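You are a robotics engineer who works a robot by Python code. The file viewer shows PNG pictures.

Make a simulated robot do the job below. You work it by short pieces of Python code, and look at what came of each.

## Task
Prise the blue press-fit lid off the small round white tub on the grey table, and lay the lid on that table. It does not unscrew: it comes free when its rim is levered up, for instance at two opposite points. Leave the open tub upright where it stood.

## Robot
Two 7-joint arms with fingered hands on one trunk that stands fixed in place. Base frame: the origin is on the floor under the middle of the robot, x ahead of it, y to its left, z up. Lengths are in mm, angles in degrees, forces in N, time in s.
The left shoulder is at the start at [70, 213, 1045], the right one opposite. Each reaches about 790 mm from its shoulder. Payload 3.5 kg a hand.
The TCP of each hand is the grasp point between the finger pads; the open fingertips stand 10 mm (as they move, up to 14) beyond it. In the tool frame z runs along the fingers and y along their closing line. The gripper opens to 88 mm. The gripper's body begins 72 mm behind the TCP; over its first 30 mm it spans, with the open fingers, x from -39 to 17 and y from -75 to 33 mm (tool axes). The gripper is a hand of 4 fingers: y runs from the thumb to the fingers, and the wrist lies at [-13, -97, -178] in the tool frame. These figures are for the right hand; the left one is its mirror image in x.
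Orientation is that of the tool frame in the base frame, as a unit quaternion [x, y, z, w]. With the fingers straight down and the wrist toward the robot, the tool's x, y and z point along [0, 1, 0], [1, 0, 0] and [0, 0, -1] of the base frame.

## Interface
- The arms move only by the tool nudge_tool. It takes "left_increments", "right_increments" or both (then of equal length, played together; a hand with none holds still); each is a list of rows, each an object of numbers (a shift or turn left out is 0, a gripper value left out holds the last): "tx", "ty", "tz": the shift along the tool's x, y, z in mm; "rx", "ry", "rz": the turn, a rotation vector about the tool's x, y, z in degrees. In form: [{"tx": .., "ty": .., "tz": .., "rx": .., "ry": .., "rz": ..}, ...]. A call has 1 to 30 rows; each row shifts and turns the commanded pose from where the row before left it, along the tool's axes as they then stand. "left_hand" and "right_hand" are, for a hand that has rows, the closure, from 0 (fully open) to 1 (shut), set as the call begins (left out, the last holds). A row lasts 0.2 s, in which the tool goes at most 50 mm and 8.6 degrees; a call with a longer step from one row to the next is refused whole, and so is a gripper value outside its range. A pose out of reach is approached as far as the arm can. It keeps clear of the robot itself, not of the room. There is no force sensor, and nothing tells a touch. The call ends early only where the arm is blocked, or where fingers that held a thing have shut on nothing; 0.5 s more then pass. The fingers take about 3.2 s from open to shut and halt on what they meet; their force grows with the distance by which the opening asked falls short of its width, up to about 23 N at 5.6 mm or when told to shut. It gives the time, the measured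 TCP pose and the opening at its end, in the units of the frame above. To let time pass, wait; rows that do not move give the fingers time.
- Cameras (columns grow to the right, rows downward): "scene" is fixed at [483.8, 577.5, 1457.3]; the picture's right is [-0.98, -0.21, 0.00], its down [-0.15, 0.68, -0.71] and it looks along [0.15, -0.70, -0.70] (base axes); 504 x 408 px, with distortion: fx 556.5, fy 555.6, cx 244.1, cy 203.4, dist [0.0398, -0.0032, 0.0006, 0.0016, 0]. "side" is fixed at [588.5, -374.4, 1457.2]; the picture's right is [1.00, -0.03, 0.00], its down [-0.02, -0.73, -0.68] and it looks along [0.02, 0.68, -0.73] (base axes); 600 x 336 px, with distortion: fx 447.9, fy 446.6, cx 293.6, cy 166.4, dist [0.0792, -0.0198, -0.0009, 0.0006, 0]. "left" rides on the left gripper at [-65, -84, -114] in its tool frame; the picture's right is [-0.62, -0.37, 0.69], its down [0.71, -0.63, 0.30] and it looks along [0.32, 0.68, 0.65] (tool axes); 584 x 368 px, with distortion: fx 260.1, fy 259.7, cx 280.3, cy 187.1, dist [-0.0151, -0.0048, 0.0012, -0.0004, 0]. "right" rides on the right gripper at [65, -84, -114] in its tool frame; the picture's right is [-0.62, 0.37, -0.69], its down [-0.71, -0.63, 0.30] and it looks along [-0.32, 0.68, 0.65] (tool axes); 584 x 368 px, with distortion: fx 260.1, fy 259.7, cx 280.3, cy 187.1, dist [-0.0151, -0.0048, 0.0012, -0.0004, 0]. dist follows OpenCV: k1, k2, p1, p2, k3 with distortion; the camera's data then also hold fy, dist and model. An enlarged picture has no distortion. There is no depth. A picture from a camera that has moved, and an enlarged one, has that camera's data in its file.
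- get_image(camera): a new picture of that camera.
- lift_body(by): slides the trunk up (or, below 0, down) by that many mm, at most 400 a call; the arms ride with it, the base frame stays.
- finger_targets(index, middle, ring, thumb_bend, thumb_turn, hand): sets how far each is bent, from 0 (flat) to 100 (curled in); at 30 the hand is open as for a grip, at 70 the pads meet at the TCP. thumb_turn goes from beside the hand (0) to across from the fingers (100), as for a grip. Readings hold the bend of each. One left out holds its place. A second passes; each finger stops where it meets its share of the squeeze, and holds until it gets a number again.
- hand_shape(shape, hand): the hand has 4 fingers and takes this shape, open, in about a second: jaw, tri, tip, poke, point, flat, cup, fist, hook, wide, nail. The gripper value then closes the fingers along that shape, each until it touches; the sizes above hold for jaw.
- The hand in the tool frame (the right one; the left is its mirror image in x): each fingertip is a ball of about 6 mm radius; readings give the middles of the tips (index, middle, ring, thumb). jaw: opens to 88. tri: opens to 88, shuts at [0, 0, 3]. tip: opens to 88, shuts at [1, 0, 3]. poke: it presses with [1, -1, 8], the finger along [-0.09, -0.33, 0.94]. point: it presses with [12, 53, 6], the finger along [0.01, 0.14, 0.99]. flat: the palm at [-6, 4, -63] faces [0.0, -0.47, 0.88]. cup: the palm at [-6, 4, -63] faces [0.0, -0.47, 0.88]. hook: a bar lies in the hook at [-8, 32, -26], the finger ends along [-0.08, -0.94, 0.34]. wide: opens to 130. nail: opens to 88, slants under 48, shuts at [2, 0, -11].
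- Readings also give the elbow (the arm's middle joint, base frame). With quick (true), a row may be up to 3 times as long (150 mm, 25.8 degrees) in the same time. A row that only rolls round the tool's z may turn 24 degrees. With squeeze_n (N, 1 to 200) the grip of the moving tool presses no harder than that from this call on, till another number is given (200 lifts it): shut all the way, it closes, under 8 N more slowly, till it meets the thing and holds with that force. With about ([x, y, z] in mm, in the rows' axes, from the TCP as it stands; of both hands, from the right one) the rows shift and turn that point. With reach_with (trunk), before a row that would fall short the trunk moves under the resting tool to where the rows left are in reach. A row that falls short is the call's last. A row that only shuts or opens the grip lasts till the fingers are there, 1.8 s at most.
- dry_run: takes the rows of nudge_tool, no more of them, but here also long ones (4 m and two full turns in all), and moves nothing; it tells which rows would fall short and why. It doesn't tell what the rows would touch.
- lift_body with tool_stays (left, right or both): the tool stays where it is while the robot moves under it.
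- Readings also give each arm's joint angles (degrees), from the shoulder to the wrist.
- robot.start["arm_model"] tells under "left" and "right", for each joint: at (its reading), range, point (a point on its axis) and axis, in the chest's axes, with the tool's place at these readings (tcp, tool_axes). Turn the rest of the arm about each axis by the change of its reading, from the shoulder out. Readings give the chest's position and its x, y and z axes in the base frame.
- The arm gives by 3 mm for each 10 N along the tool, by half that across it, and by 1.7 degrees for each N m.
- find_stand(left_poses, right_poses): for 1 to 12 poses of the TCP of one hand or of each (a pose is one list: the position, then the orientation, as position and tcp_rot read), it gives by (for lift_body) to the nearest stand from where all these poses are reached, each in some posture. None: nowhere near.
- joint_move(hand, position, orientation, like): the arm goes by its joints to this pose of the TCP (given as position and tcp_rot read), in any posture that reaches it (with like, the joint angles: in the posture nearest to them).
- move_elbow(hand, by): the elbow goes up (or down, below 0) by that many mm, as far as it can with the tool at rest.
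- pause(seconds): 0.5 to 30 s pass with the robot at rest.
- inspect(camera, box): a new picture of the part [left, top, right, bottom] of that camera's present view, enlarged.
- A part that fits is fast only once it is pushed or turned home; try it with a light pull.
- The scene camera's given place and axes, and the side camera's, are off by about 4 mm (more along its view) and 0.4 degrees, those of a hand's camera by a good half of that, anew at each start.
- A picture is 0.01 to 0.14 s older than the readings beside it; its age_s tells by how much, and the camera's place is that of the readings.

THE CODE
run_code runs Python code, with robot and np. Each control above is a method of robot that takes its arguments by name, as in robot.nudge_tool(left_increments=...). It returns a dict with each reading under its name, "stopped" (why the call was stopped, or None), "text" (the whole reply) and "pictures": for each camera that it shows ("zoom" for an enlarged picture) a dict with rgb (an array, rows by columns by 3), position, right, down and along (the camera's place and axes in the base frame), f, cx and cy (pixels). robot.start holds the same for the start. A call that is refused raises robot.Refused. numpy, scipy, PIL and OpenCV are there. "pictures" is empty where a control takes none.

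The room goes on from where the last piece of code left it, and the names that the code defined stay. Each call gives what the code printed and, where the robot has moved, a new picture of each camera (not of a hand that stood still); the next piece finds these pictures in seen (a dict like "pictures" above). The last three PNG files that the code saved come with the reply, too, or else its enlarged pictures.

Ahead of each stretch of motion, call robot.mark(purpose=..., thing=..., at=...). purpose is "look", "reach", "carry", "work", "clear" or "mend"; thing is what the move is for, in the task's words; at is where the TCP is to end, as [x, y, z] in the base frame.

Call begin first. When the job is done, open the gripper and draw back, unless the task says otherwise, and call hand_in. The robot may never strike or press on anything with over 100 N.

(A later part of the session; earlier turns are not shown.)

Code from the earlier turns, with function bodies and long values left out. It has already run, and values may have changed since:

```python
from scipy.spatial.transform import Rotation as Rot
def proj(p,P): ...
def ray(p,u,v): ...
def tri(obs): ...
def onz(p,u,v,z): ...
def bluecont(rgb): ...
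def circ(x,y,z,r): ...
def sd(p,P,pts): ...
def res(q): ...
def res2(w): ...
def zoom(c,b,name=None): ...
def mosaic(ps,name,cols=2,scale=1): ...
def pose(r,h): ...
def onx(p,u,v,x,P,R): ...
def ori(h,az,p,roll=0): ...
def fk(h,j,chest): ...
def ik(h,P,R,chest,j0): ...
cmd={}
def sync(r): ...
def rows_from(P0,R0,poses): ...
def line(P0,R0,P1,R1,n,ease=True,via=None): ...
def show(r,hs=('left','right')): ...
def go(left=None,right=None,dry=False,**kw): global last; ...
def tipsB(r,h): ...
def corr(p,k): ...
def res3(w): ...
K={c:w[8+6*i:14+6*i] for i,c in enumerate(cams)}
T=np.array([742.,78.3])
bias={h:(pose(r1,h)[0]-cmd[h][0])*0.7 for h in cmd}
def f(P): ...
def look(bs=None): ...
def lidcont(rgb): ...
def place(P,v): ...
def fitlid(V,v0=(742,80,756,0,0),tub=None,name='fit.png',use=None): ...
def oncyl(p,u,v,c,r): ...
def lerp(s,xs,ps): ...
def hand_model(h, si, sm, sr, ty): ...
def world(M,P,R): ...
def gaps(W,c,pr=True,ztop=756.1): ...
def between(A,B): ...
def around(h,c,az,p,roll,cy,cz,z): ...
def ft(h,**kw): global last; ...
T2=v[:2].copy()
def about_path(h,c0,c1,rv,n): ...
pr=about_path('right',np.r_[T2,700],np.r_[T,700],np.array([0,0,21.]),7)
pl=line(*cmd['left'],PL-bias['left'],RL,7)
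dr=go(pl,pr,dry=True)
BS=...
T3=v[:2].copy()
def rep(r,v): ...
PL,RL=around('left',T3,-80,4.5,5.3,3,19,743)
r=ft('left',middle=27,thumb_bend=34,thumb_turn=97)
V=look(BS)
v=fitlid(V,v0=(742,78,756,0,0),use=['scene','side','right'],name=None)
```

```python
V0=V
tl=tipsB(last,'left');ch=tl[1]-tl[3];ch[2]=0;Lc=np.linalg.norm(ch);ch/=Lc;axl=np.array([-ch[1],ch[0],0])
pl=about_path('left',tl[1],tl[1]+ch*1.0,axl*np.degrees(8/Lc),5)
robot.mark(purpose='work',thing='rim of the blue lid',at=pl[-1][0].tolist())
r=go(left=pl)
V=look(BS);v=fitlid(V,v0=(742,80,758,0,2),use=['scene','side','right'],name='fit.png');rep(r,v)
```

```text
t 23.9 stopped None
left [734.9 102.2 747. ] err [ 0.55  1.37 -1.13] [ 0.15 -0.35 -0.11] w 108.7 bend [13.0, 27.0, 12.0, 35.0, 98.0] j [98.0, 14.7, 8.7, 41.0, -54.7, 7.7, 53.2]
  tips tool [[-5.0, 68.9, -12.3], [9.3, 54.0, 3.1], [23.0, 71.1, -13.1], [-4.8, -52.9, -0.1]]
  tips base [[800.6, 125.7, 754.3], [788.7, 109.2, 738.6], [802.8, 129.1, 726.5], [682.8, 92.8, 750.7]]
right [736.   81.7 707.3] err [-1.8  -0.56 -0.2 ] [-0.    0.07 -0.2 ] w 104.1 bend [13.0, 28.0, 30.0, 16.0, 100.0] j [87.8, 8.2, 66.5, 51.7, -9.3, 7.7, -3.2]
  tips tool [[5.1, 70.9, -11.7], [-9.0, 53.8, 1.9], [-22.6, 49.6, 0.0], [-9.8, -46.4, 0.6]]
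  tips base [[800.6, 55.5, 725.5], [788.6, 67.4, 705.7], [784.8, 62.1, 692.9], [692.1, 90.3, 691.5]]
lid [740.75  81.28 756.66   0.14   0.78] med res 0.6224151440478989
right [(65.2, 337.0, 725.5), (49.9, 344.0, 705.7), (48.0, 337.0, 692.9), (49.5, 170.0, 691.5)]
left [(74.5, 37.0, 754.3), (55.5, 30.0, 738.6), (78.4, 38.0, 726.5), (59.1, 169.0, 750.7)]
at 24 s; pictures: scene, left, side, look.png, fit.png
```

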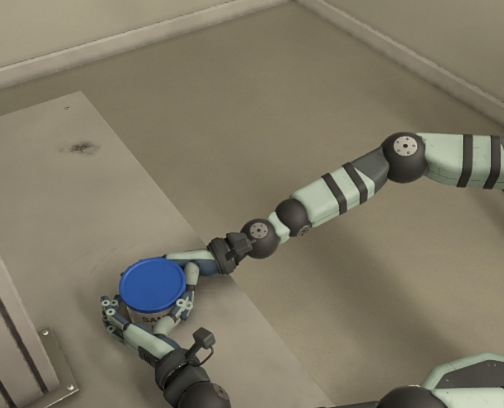

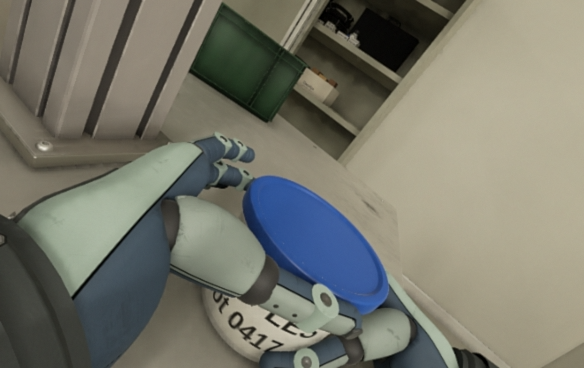

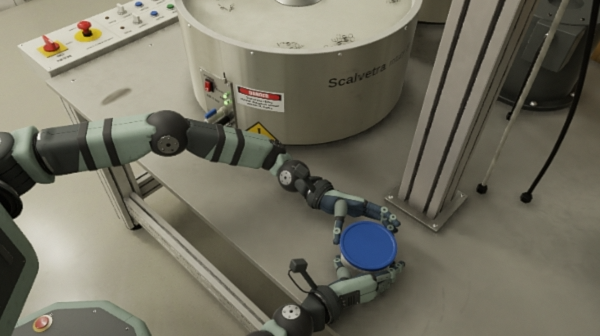

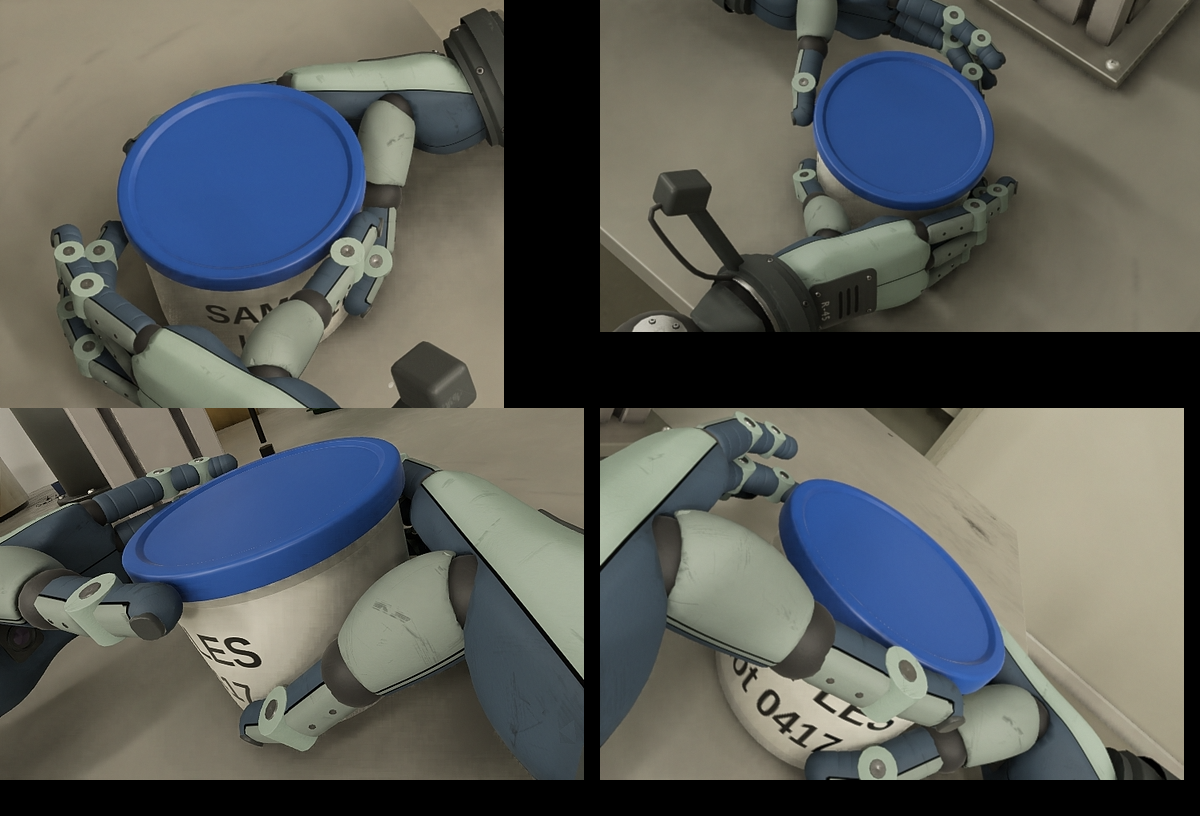

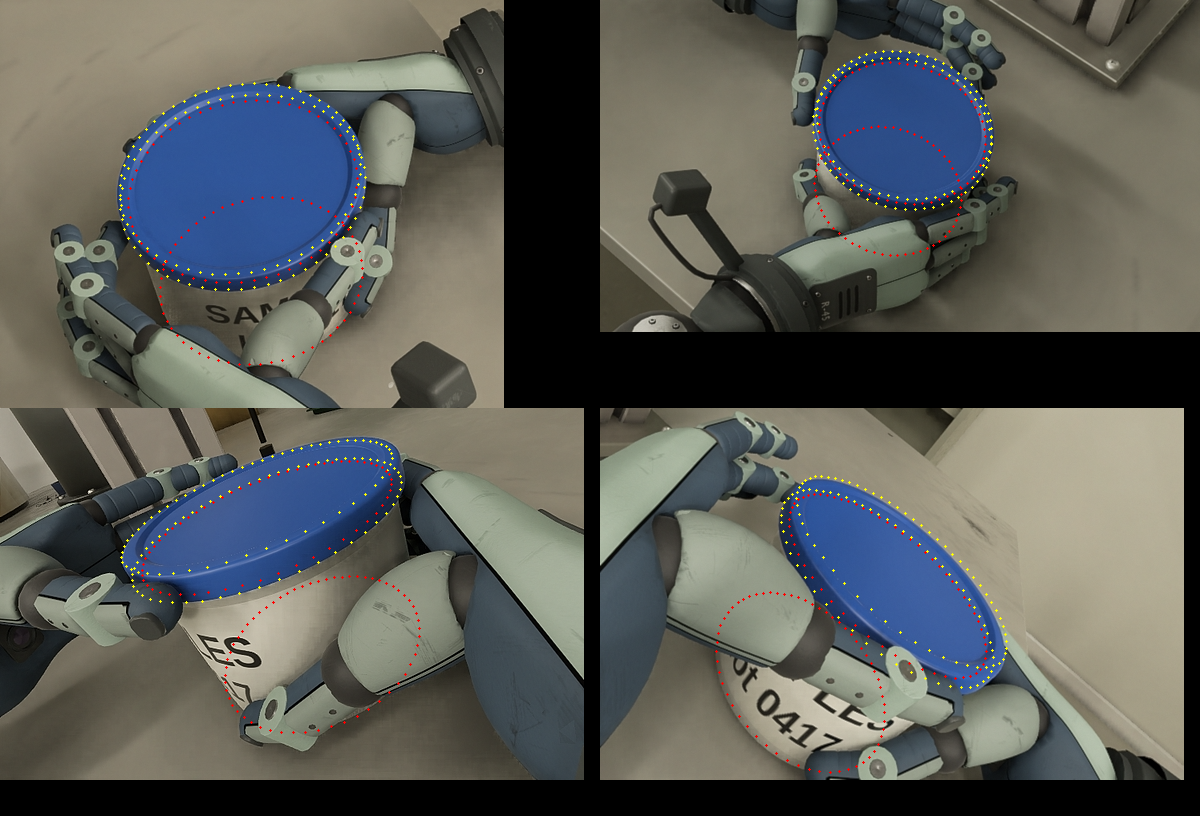

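```python
pl=about_path('left',tl[1],tl[1]+[0,0,1.0],-axl*np.degrees(10.5/Lc),3)
robot.mark(purpose='mend',thing='rim of the blue lid',at=pl[-1][0].tolist())
r=go(left=pl)
r=ft('left',middle=34,thumb_bend=48)
r=ft('right',middle=40,ring=40,thumb_bend=56)
V=look(BS);v=fitlid(V,v0=(742,80,757,0,1),use=['scene','side','right'],name=None);rep(r,v)
```

```text
t 24.9 stopped None
left [733.5 102.5 740.6] err [-0.32  1.77 -2.94] [ 0.01  0.28 -0.07] w 109.4 bend [13.0, 27.0, 12.0, 18.0, 100.0] j [94.9, 14.5, 8.8, 37.7, -56.9, 10.5, 48.9]
  tips tool [[-5.0, 68.9, -12.3], [9.3, 54.0, 3.1], [23.0, 71.1, -13.1], [1.7, -53.5, -0.9]]
  tips base [[798.2, 125.9, 754.3], [787.8, 109.6, 737.2], [802.9, 129.8, 726.8], [681.1, 94.4, 733.0]]
right [735.9  81.8 707.5] err [-1.9  -0.46  0.  ] [ 0.03  0.01 -0.14] w 104.4 bend [13.0, 28.0, 31.0, 16.0, 100.0] j [87.9, 8.3, 66.4, 51.8, -9.3, 7.7, -3.2]
  tips tool [[5.1, 70.9, -11.7], [-9.0, 53.8, 1.9], [-22.6, 49.6, 0.0], [-9.8, -46.4, 0.6]]
  tips base [[800.5, 55.7, 725.7], [788.6, 67.5, 705.9], [784.7, 62.3, 693.1], [692.0, 90.3, 691.6]]
t 26.2 stopped None
left [733.5 103.1 742.2] err [-0.32  2.37 -1.34] [ 0.19 -0.01  0.33] w 105.0 bend [13.0, 34.0, 12.0, 6.0, 100.0] j [95.1, 14.5, 8.8, 38.1, -56.7, 10.9, 48.5]
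  tips tool [[-5.0, 68.9, -12.3], [8.8, 44.6, 2.9], [23.0, 71.1, -13.1], [-4.7, -48.8, 0.6]]
  tips base [[798.0, 126.9, 756.3], [778.5, 109.1, 738.5], [802.8, 130.9, 728.9], [685.5, 93.4, 741.1]]
right [735.2  81.6 707.7] err [-2.6  -0.66  0.2 ] [ 0.05  0.04 -0.01] w 106.1 bend [13.0, 29.0, 32.0, 15.0, 100.0] j [88.0, 8.5, 66.4, 52.1, -9.2, 7.7, -3.2]
  tips tool [[5.1, 70.9, -11.7], [-9.0, 51.7, 2.9], [-22.2, 47.9, -0.2], [-8.9, -49.4, -1.0]]
  tips base [[799.9, 55.6, 725.9], [786.1, 68.9, 705.5], [782.3, 62.6, 693.5], [687.9, 89.6, 692.8]]
t 27.1 stopped None
left [733.4 103.1 741.8] err [-0.42  2.37 -1.74] [ 0.25 -0.06  0.27] w 105.8 bend [13.0, 35.0, 12.0, 6.0, 100.0] j [95.1, 14.5, 8.8, 38.1, -56.7, 11.0, 48.5]
  tips tool [[-5.0, 68.9, -12.3], [9.6, 43.6, 1.7], [23.0, 71.1, -13.1], [-4.7, -49.7, -0.4]]
  tips base [[797.9, 126.8, 755.9], [777.3, 110.1, 737.3], [802.8, 130.8, 728.6], [684.3, 94.2, 740.6]]
right [737.3  82.3 708.3] err [-0.5   0.04  0.8 ] [-0.13 -0.03 -0.18] w 111.7 bend [13.0, 31.0, 34.0, 18.0, 100.0] j [88.0, 8.5, 66.4, 52.2, -9.3, 7.9, -3.3]
  tips tool [[5.1, 70.9, -11.7], [-9.5, 48.4, 3.8], [-23.4, 47.0, 0.3], [-10.5, -54.6, -2.0]]
  tips base [[801.9, 56.2, 726.6], [785.3, 70.9, 705.0], [783.7, 63.4, 692.8], [684.9, 90.2, 691.4]]
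lid [735.99  80.86 756.48   0.     0.58] med res 0.5450250418867475
right [(70.4, 339.0, 726.6), (50.3, 349.0, 705.0), (50.9, 340.0, 692.8), (51.9, 170.0, 691.4)]
left [(77.1, 37.0, 755.9), (50.6, 35.0, 737.3), (83.4, 37.0, 728.6), (53.4, 165.0, 740.6)]
at 27 s; pictures: scene, right, left, side, look.png
```

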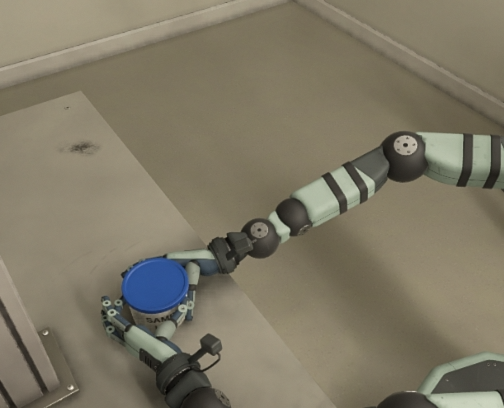

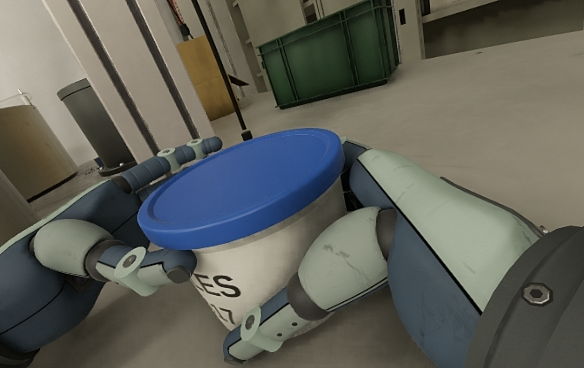

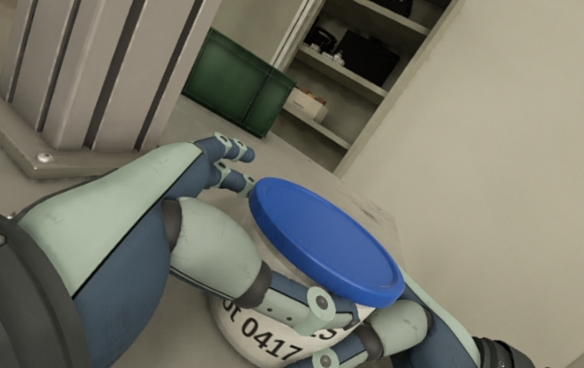

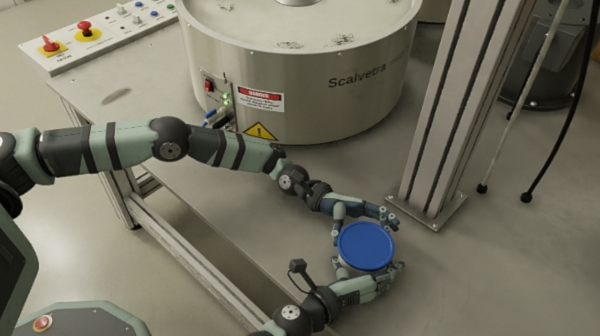

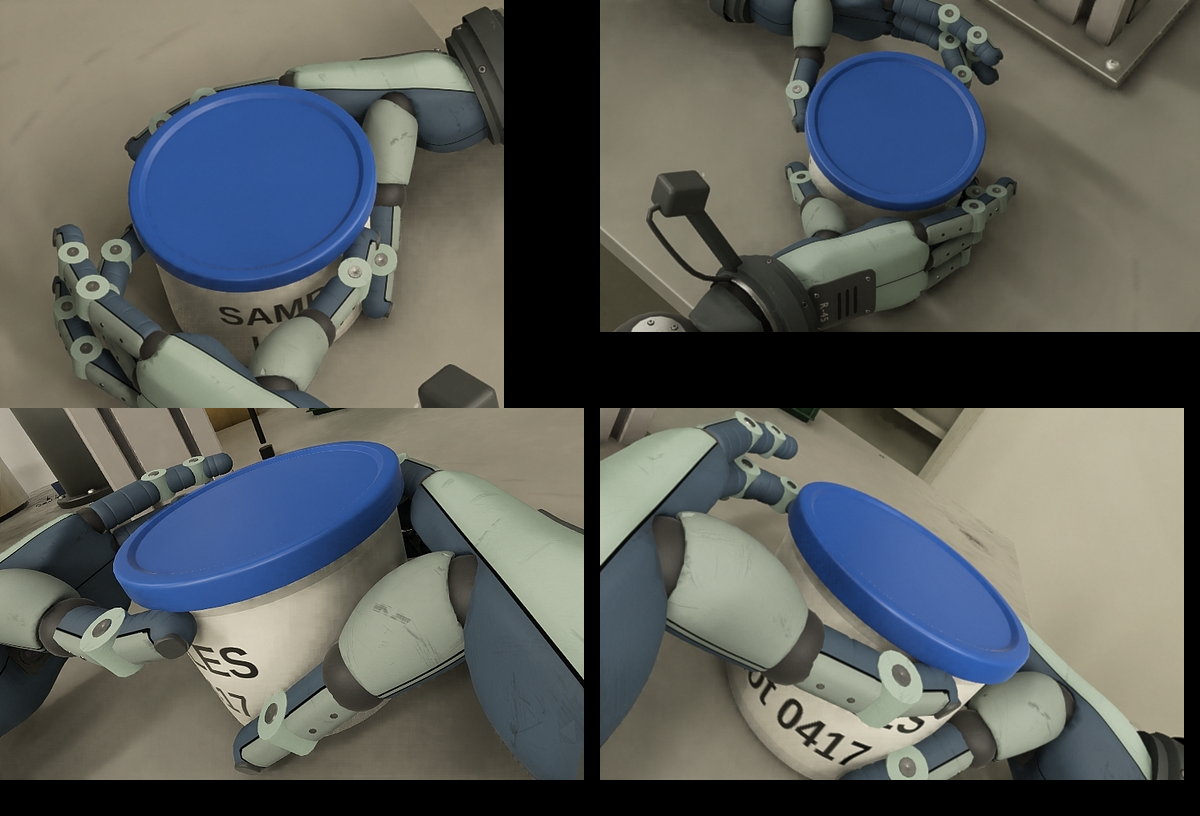

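```python
B1=zoom('right',[90,195,230,305]);B2=zoom('right',[205,255,345,368]);B3=zoom('left',[185,135,295,215]);B4=zoom('left',[255,260,420,368])
mosaic([B1,B2,B3,B4],'look.png',scale=1.4)
B5=zoom('scene',[98,280,158,335]);B6=zoom('scene',[150,260,215,335]);B7=zoom('side',[322,205,362,295]);B8=zoom('side',[370,205,415,290])
mosaic([B5,B6,B7,B8],'look2.png',scale=1.4)
```

```text
at 27 s; pictures: look.png, look2.png
```

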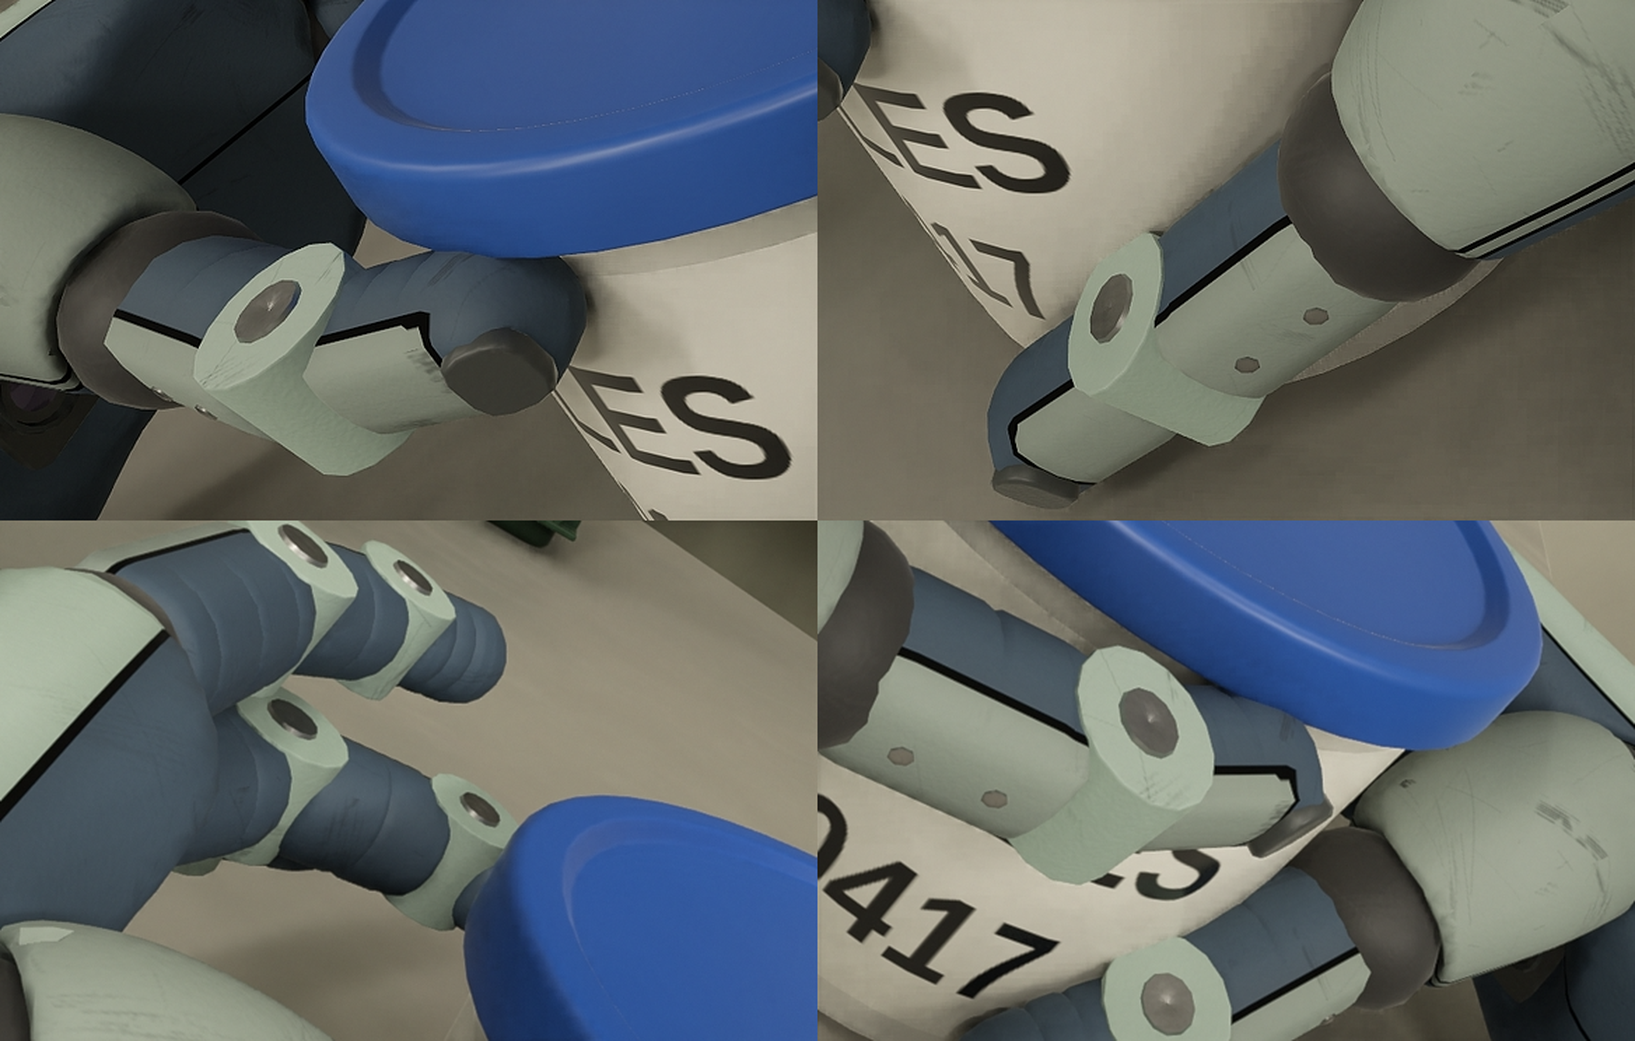

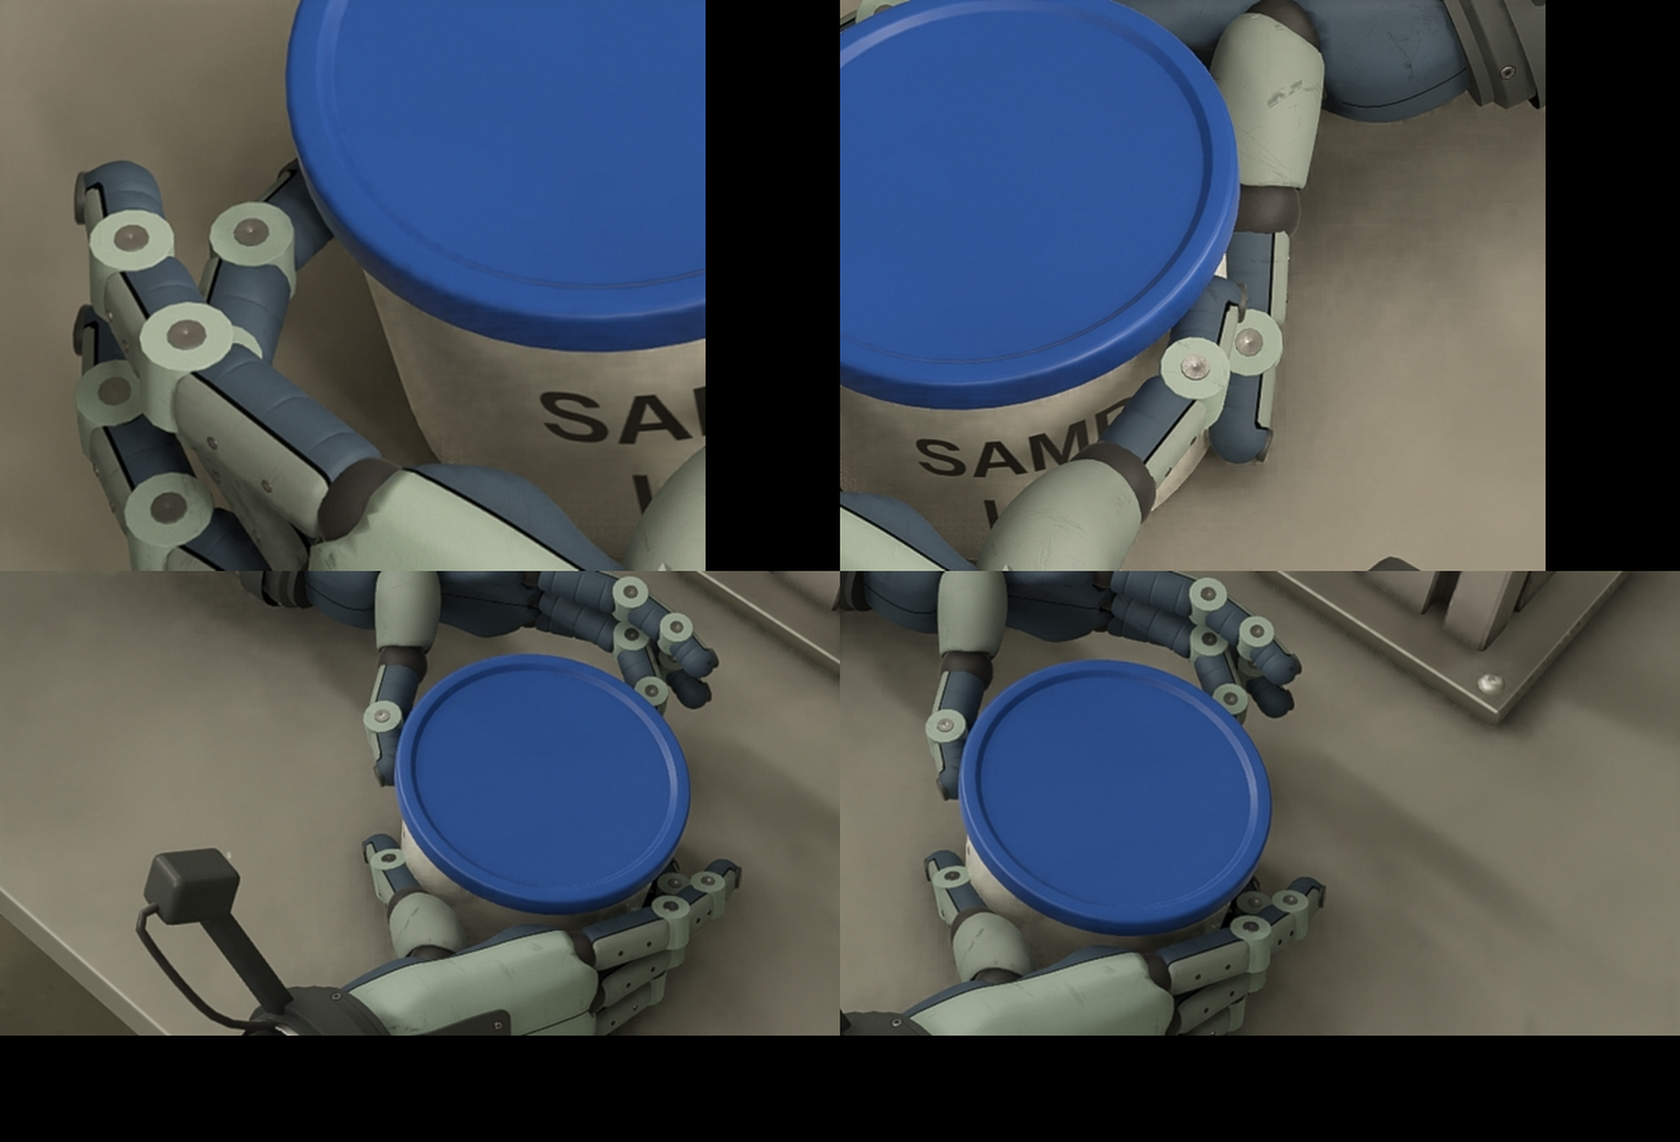

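```python
def lever(which,mm,n,inward=0.0):
    tl=tipsB(last,'left');a,b=(tl[3],tl[1]) if which=='thumb' else (tl[1],tl[3])
    ch=b-a;ch[2]=0;Lc=np.linalg.norm(ch);ch/=Lc;axl=np.array([-ch[1],ch[0],0])
    pl=about_path('left',b,b+ch*inward,axl*np.degrees(mm/Lc),n)
    robot.mark(purpose='work',thing='rim of the blue lid',at=pl[-1][0].tolist())
    return go(left=pl)
def chk():
    global V,v
    V=look(BS);v=fitlid(V,v0=v,use=['scene','side','right'],name=None);rep(last,v)
V1=V
r=lever('thumb',5,3,1.0);chk()
```

```text
t 28.2 stopped None
left [734.2 101.3 744.9] err [-0.99  0.33 -0.99] [ 0.17 -0.22  0.25] w 104.6 bend [13.0, 31.0, 12.0, 9.0, 92.0] j [97.2, 14.6, 8.6, 40.8, -55.5, 9.9, 50.4]
  tips tool [[-5.0, 68.9, -12.3], [11.4, 49.6, 2.9], [23.0, 71.1, -13.1], [-22.2, -48.3, -1.6]]
  tips base [[799.3, 125.1, 755.6], [784.0, 108.3, 736.7], [802.8, 128.9, 728.0], [685.3, 92.3, 763.8]]
right [736.9  82.1 707.1] err [-0.9  -0.16 -0.4 ] [-0.06  0.14 -0.16] w 110.3 bend [13.0, 31.0, 35.0, 17.0, 100.0] j [87.9, 8.3, 66.5, 51.9, -9.2, 7.7, -3.1]
  tips tool [[5.1, 70.9, -11.7], [-10.5, 49.1, 4.6], [-23.8, 45.0, -0.3], [-9.4, -53.0, -1.6]]
  tips base [[801.5, 56.0, 725.2], [785.8, 70.9, 702.5], [781.2, 63.0, 691.0], [686.0, 90.3, 691.5]]
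lid [742.37  77.34 761.2    6.1    5.62] med res 0.5793868328025651
right [(62.9, 340.0, 725.2), (44.0, 352.0, 702.5), (41.4, 340.0, 691.0), (57.8, 167.0, 691.5)]
left [(74.3, 40.0, 755.6), (51.9, 37.0, 736.7), (79.4, 40.0, 728.0), (59.0, 165.0, 763.8)]
at 28 s; pictures: scene, left, side, look.png
```

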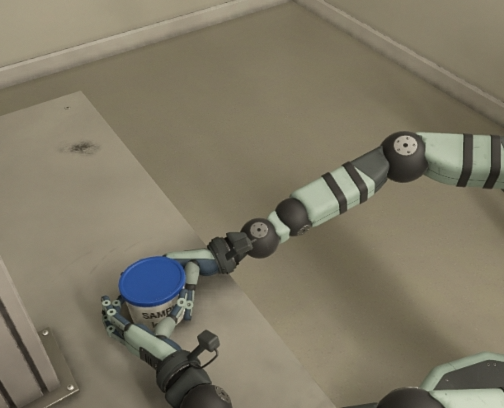

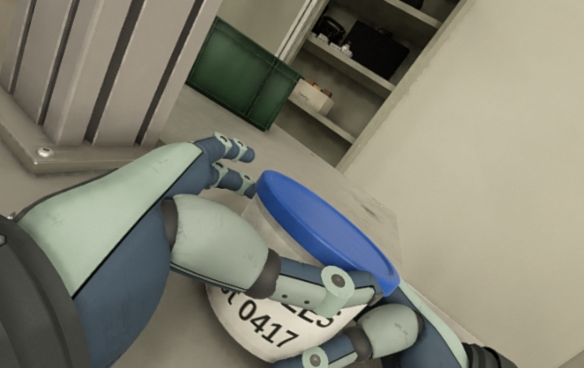

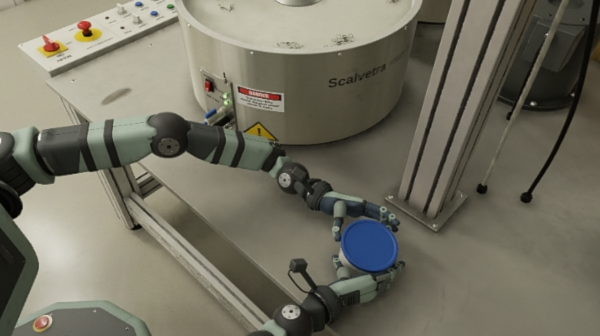

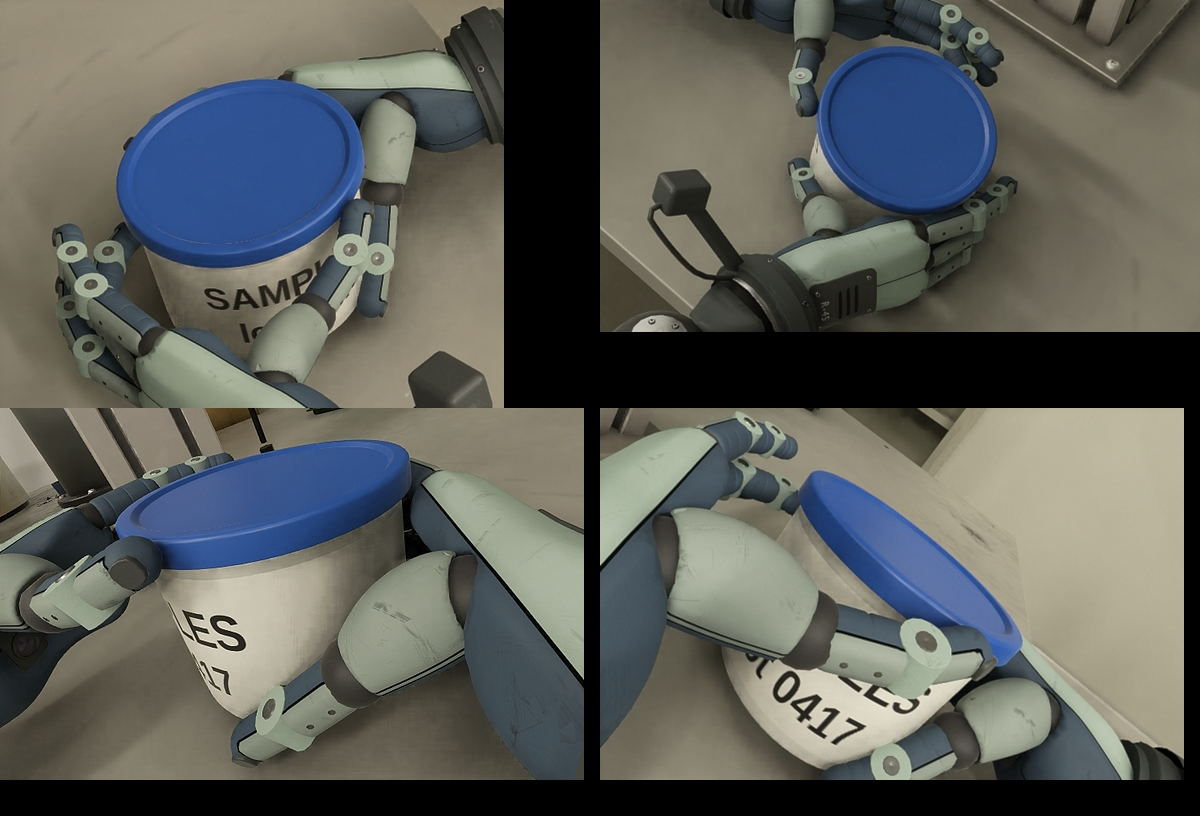

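```python
robot.mark(purpose='mend',thing='white tub',at=cmd['left'][0].tolist())
r=go(left=[cmd['left']],left_hand=0.05);chk()
```

```text
t 29.9 stopped None
left [734.6 101.2 744.5] err [-0.59  0.23 -1.39] [ 0.11 -0.17  0.19] w 125.4 bend [13.0, 18.0, 12.0, 0.0, 100.0] j [97.2, 14.6, 8.6, 40.9, -55.4, 9.8, 50.5]
  tips tool [[-5.0, 68.9, -12.3], [9.4, 66.6, -7.8], [23.0, 71.1, -13.1], [-1.1, -67.6, -9.9]]
  tips base [[799.8, 125.0, 755.1], [799.1, 121.4, 740.3], [803.2, 128.7, 727.5], [666.4, 98.9, 741.8]]
right [737.2  82.7 706.9] err [-0.6   0.44 -0.6 ] [ 0.03  0.01 -0.14] w 111.6 bend [13.0, 32.0, 37.0, 17.0, 100.0] j [87.8, 8.3, 66.4, 51.8, -9.3, 7.7, -3.2]
  tips tool [[5.1, 70.9, -11.7], [-9.0, 47.9, 3.6], [-25.2, 42.8, -1.7], [-9.3, -54.5, -1.7]]
  tips base [[801.8, 56.6, 725.1], [784.7, 71.4, 704.0], [779.2, 62.4, 689.6], [684.9, 91.3, 691.1]]
lid [740.5   81.32 760.84   2.69   5.25] med res 0.719842914301082
right [(66.1, 338.0, 725.1), (45.3, 347.0, 704.0), (43.0, 334.0, 689.6), (56.5, 170.0, 691.1)]
left [(73.6, 36.0, 755.1), (71.0, 34.0, 740.3), (78.6, 37.0, 727.5), (76.2, 167.0, 741.8)]
at 30 s; pictures: scene, left, side, look.png
```

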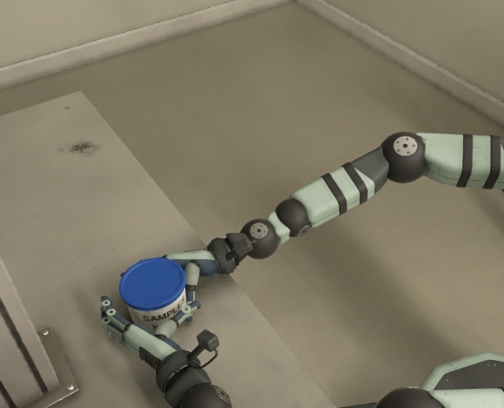

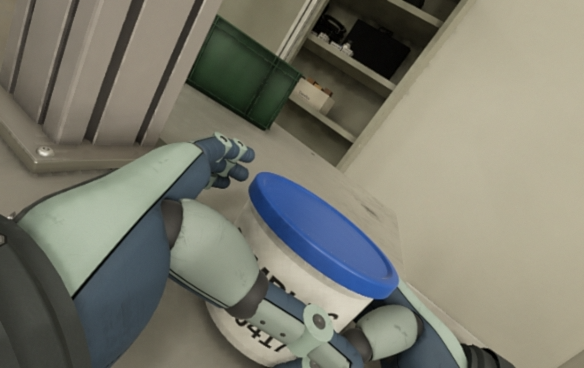

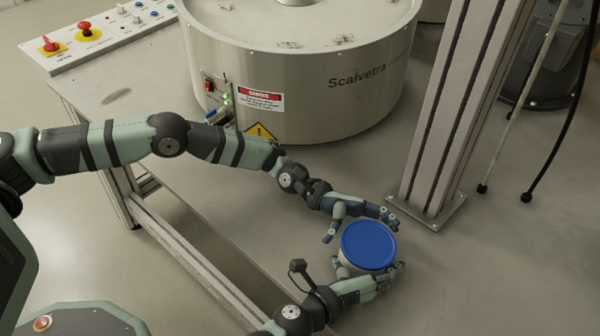

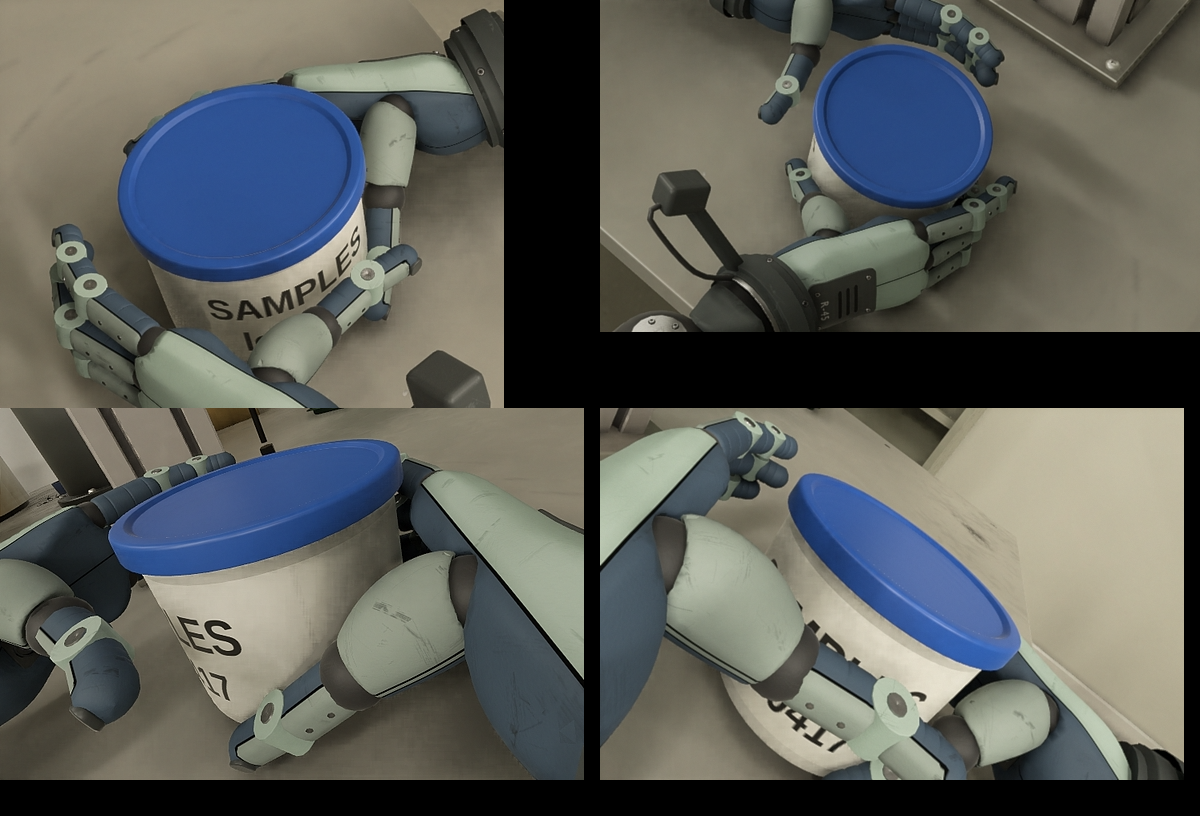

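```python
foot=place(np.array([[0,0,-76.9]]),v)[0];print(foot)
for cy,cz,ty in((10,3,-42),(11,6,-41),(12,5,-40)):
    Pg,Rg=around('right',T,76,19,12,cy,cz,708)
    print(cy,cz,ty,Pg);gaps(world(hand_model('right',.8,.55,.45,ty),Pg,Rg),T)
```

```text
[733.46  84.93 684.35]
10 3 -42 [731.57  77.81 708.  ]
index   tub  -2.5 az  308 z  735 | lid   1.0 az  277 elev   62 | table  43.3
middle  tub  -0.6 az  335 z  714 | lid  17.2 az  285 elev   59 | table  27.6
ring    tub   1.9 az  329 z  701 | lid  34.4 az  288 elev   68 | table  14.7
thumb   tub  -1.5 az  167 z  699 | lid  27.8 az  208 elev   70 | table  12.1
thenar  tub   9.4 az  208 z  714 | lid  20.4 az  220 elev   51 | table  24.5
palm    tub  12.5 az  251 z  717 | lid  24.1 az  251 elev   57 | table  13.0
flange  tub  67.8 az  225 z  724 | lid  65.8 az  225 elev   13 | table   8.5
cam     tub  92.2 az  211 z  776 | lid  86.6 az  208 elev  -14 | table  64.9
11 6 -41 [729.88  75.14 708.  ]
index   tub  -1.5 az  308 z  734 | lid   2.2 az  281 elev   60 | table  43.3
middle  tub  -0.9 az  332 z  714 | lid  18.4 az  286 elev   55 | table  27.6
ring    tub   1.9 az  326 z  701 | lid  35.2 az  289 elev   66 | table  14.7
thumb   tub  -1.4 az  170 z  699 | lid  28.8 az  209 elev   67 | table  12.3
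thenar  tub  12.1 az  209 z  714 | lid  22.4 az  220 elev   48 | table  24.5
palm    tub  15.6 az  251 z  717 | lid  25.9 az  251 elev   53 | table  13.0
flange  tub  70.9 az  226 z  724 | lid  68.8 az  226 elev   12 | table   8.5
cam     tub  94.9 az  211 z  776 | lid  89.3 az  209 elev  -14 | table  64.9
12 5 -40 [729.15  76.35 708.  ]
index   tub  -2.9 az  308 z  734 | lid   1.5 az  278 elev   62 | table  43.3
middle  tub  -2.1 az  333 z  714 | lid  17.7 az  285 elev   58 | table  27.6
ring    tub   0.7 az  327 z  701 | lid  34.7 az  288 elev   68 | table  14.7
thumb   tub  -1.5 az  169 z  699 | lid  28.7 az  208 elev   67 | table  12.4
thenar  tub  12.2 az  208 z  714 | lid  22.2 az  219 elev   48 | table  24.5
palm    tub  14.7 az  250 z  717 | lid  25.4 az  250 elev   54 | table  13.0
flange  tub  70.5 az  225 z  724 | lid  68.5 az  225 elev   13 | table   8.5
cam     tub  94.9 az  211 z  776 | lid  89.4 az  209 elev  -14 | table  64.9
at 30 s; pictures: none, as the robot has not moved
```

```python
robot.mark(purpose='mend',thing='white tub',at=[723,84,708])
r=ft('right',middle=14,ring=12);chk()
```

```text
t 31.1 stopped None
left [734.6 101.3 744.5] err [-0.59  0.33 -1.39] [ 0.11 -0.17  0.19] w 124.3 bend [16.0, 18.0, 15.0, 0.0, 100.0] j [97.3, 14.6, 8.6, 40.9, -55.4, 9.8, 50.5]
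  tips tool [[-5.0, 66.7, -10.2], [9.4, 66.6, -7.8], [23.1, 67.7, -12.3], [-1.1, -67.6, -9.9]]
  tips base [[798.0, 122.6, 754.8], [799.1, 121.5, 740.3], [800.0, 127.4, 727.1], [666.4, 99.0, 741.8]]
right [737.2  82.6 706.7] err [-0.6   0.34 -0.8 ] [-0.    0.07 -0.2 ] w 111.5 bend [13.0, 14.0, 15.0, 22.0, 100.0] j [87.8, 8.3, 66.5, 51.8, -9.3, 7.7, -3.2]
  tips tool [[5.1, 70.9, -11.7], [-10.5, 72.3, -2.7], [-25.9, 66.5, -7.8], [-9.3, -54.5, -1.7]]
  tips base [[801.8, 56.4, 724.9], [806.4, 59.1, 707.6], [800.2, 50.7, 693.9], [684.9, 91.2, 690.9]]
lid [737.29  85.79 756.96  -0.17   0.57] med res 0.6887124412761347
right [(70.9, 336.0, 724.9), (74.1, 339.0, 707.6), (72.0, 331.0, 693.9), (52.7, 174.0, 690.9)]
left [(71.0, 31.0, 754.8), (71.4, 30.0, 740.3), (75.3, 34.0, 727.1), (72.1, 169.0, 741.8)]
at 31 s; pictures: scene, side, look.png
```

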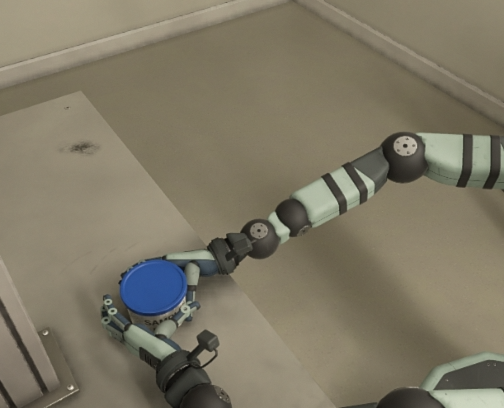

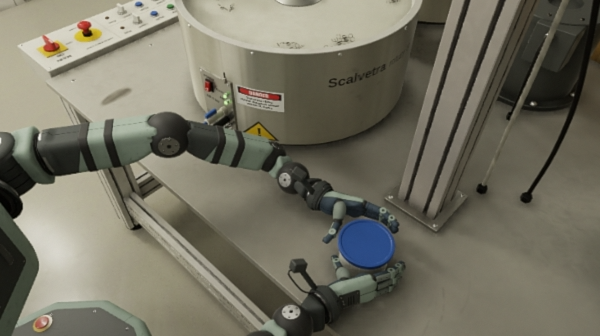

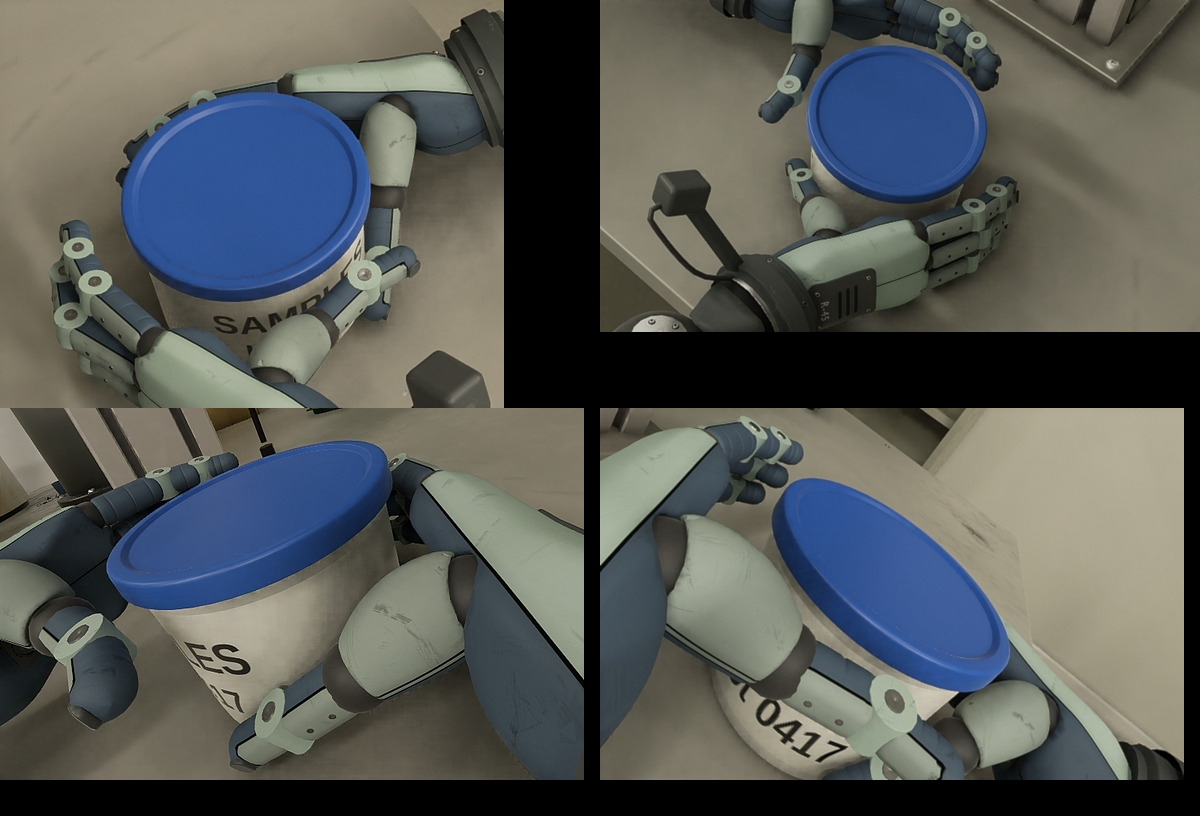

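```python
Pg,Rg=around('right',v[:2],76,19,12,10,3,708)
robot.mark(purpose='mend',thing='white tub',at=Pg.tolist())
r=go(right=line(*cmd['right'],Pg+[0.5,0,0.5],Rg,2))
r=ft('right',thumb_bend=37,thumb_turn=100);chk()
```

```text
t 31.8 stopped None
left [734.6 101.2 744.6] err [-0.59  0.23 -1.29] [ 0.11 -0.17  0.19] w 124.3 bend [16.0, 18.0, 15.0, 0.0, 100.0] j [97.2, 14.6, 8.6, 40.9, -55.4, 9.8, 50.5]
  tips tool [[-5.0, 66.7, -10.2], [9.4, 66.6, -7.8], [23.1, 67.7, -12.3], [-1.1, -67.6, -9.9]]
  tips base [[798.0, 122.5, 754.9], [799.1, 121.4, 740.4], [800.0, 127.3, 727.2], [666.4, 98.9, 741.9]]
right [725.9  86.9 708.5] err [-1.46  1.6   0.  ] [0.18 0.16 0.18] w 111.6 bend [13.0, 14.0, 12.0, 23.0, 100.0] j [88.6, 9.6, 64.7, 56.7, -12.2, 12.2, -6.5]
  tips tool [[5.1, 70.9, -11.7], [-10.5, 72.3, -2.7], [-26.3, 71.0, -9.4], [-9.3, -54.5, -1.7]]
  tips base [[789.3, 61.6, 731.4], [795.0, 63.7, 714.4], [793.6, 52.3, 701.6], [674.6, 94.8, 689.3]]
t 33.0 stopped None
left [734.6 101.2 744.5] err [-0.59  0.23 -1.39] [ 0.11 -0.17  0.19] w 124.3 bend [16.0, 18.0, 15.0, 0.0, 100.0] j [97.2, 14.6, 8.6, 40.9, -55.4, 9.8, 50.5]
  tips tool [[-5.0, 66.7, -10.2], [9.4, 66.6, -7.8], [23.1, 67.7, -12.3], [-1.1, -67.6, -9.9]]
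  tips base [[798.0, 122.5, 754.8], [799.1, 121.4, 740.3], [800.0, 127.3, 727.1], [666.4, 98.9, 741.8]]
right [726.2  86.7 708.3] err [-1.16  1.4  -0.2 ] [0.18 0.16 0.18] w 100.7 bend [13.0, 14.0, 12.0, 33.0, 100.0] j [88.6, 9.5, 64.8, 56.5, -12.2, 12.1, -6.5]
  tips tool [[5.1, 70.9, -11.7], [-10.5, 72.3, -2.7], [-26.3, 71.0, -9.4], [0.8, -43.7, 1.9]]
  tips base [[789.6, 61.4, 731.2], [795.3, 63.5, 714.2], [793.9, 52.1, 701.4], [685.1, 98.9, 699.5]]
lid [737.98  87.29 756.96   0.18   0.85] med res 0.579392952627376
right [(57.8, 333.0, 731.2), (62.0, 337.0, 714.2), (66.0, 328.0, 701.4), (54.1, 168.0, 699.5)]
left [(69.6, 30.0, 754.8), (70.0, 29.0, 740.3), (73.8, 33.0, 727.1), (72.5, 171.0, 741.8)]
at 33 s; pictures: scene, right, side, look.png
```

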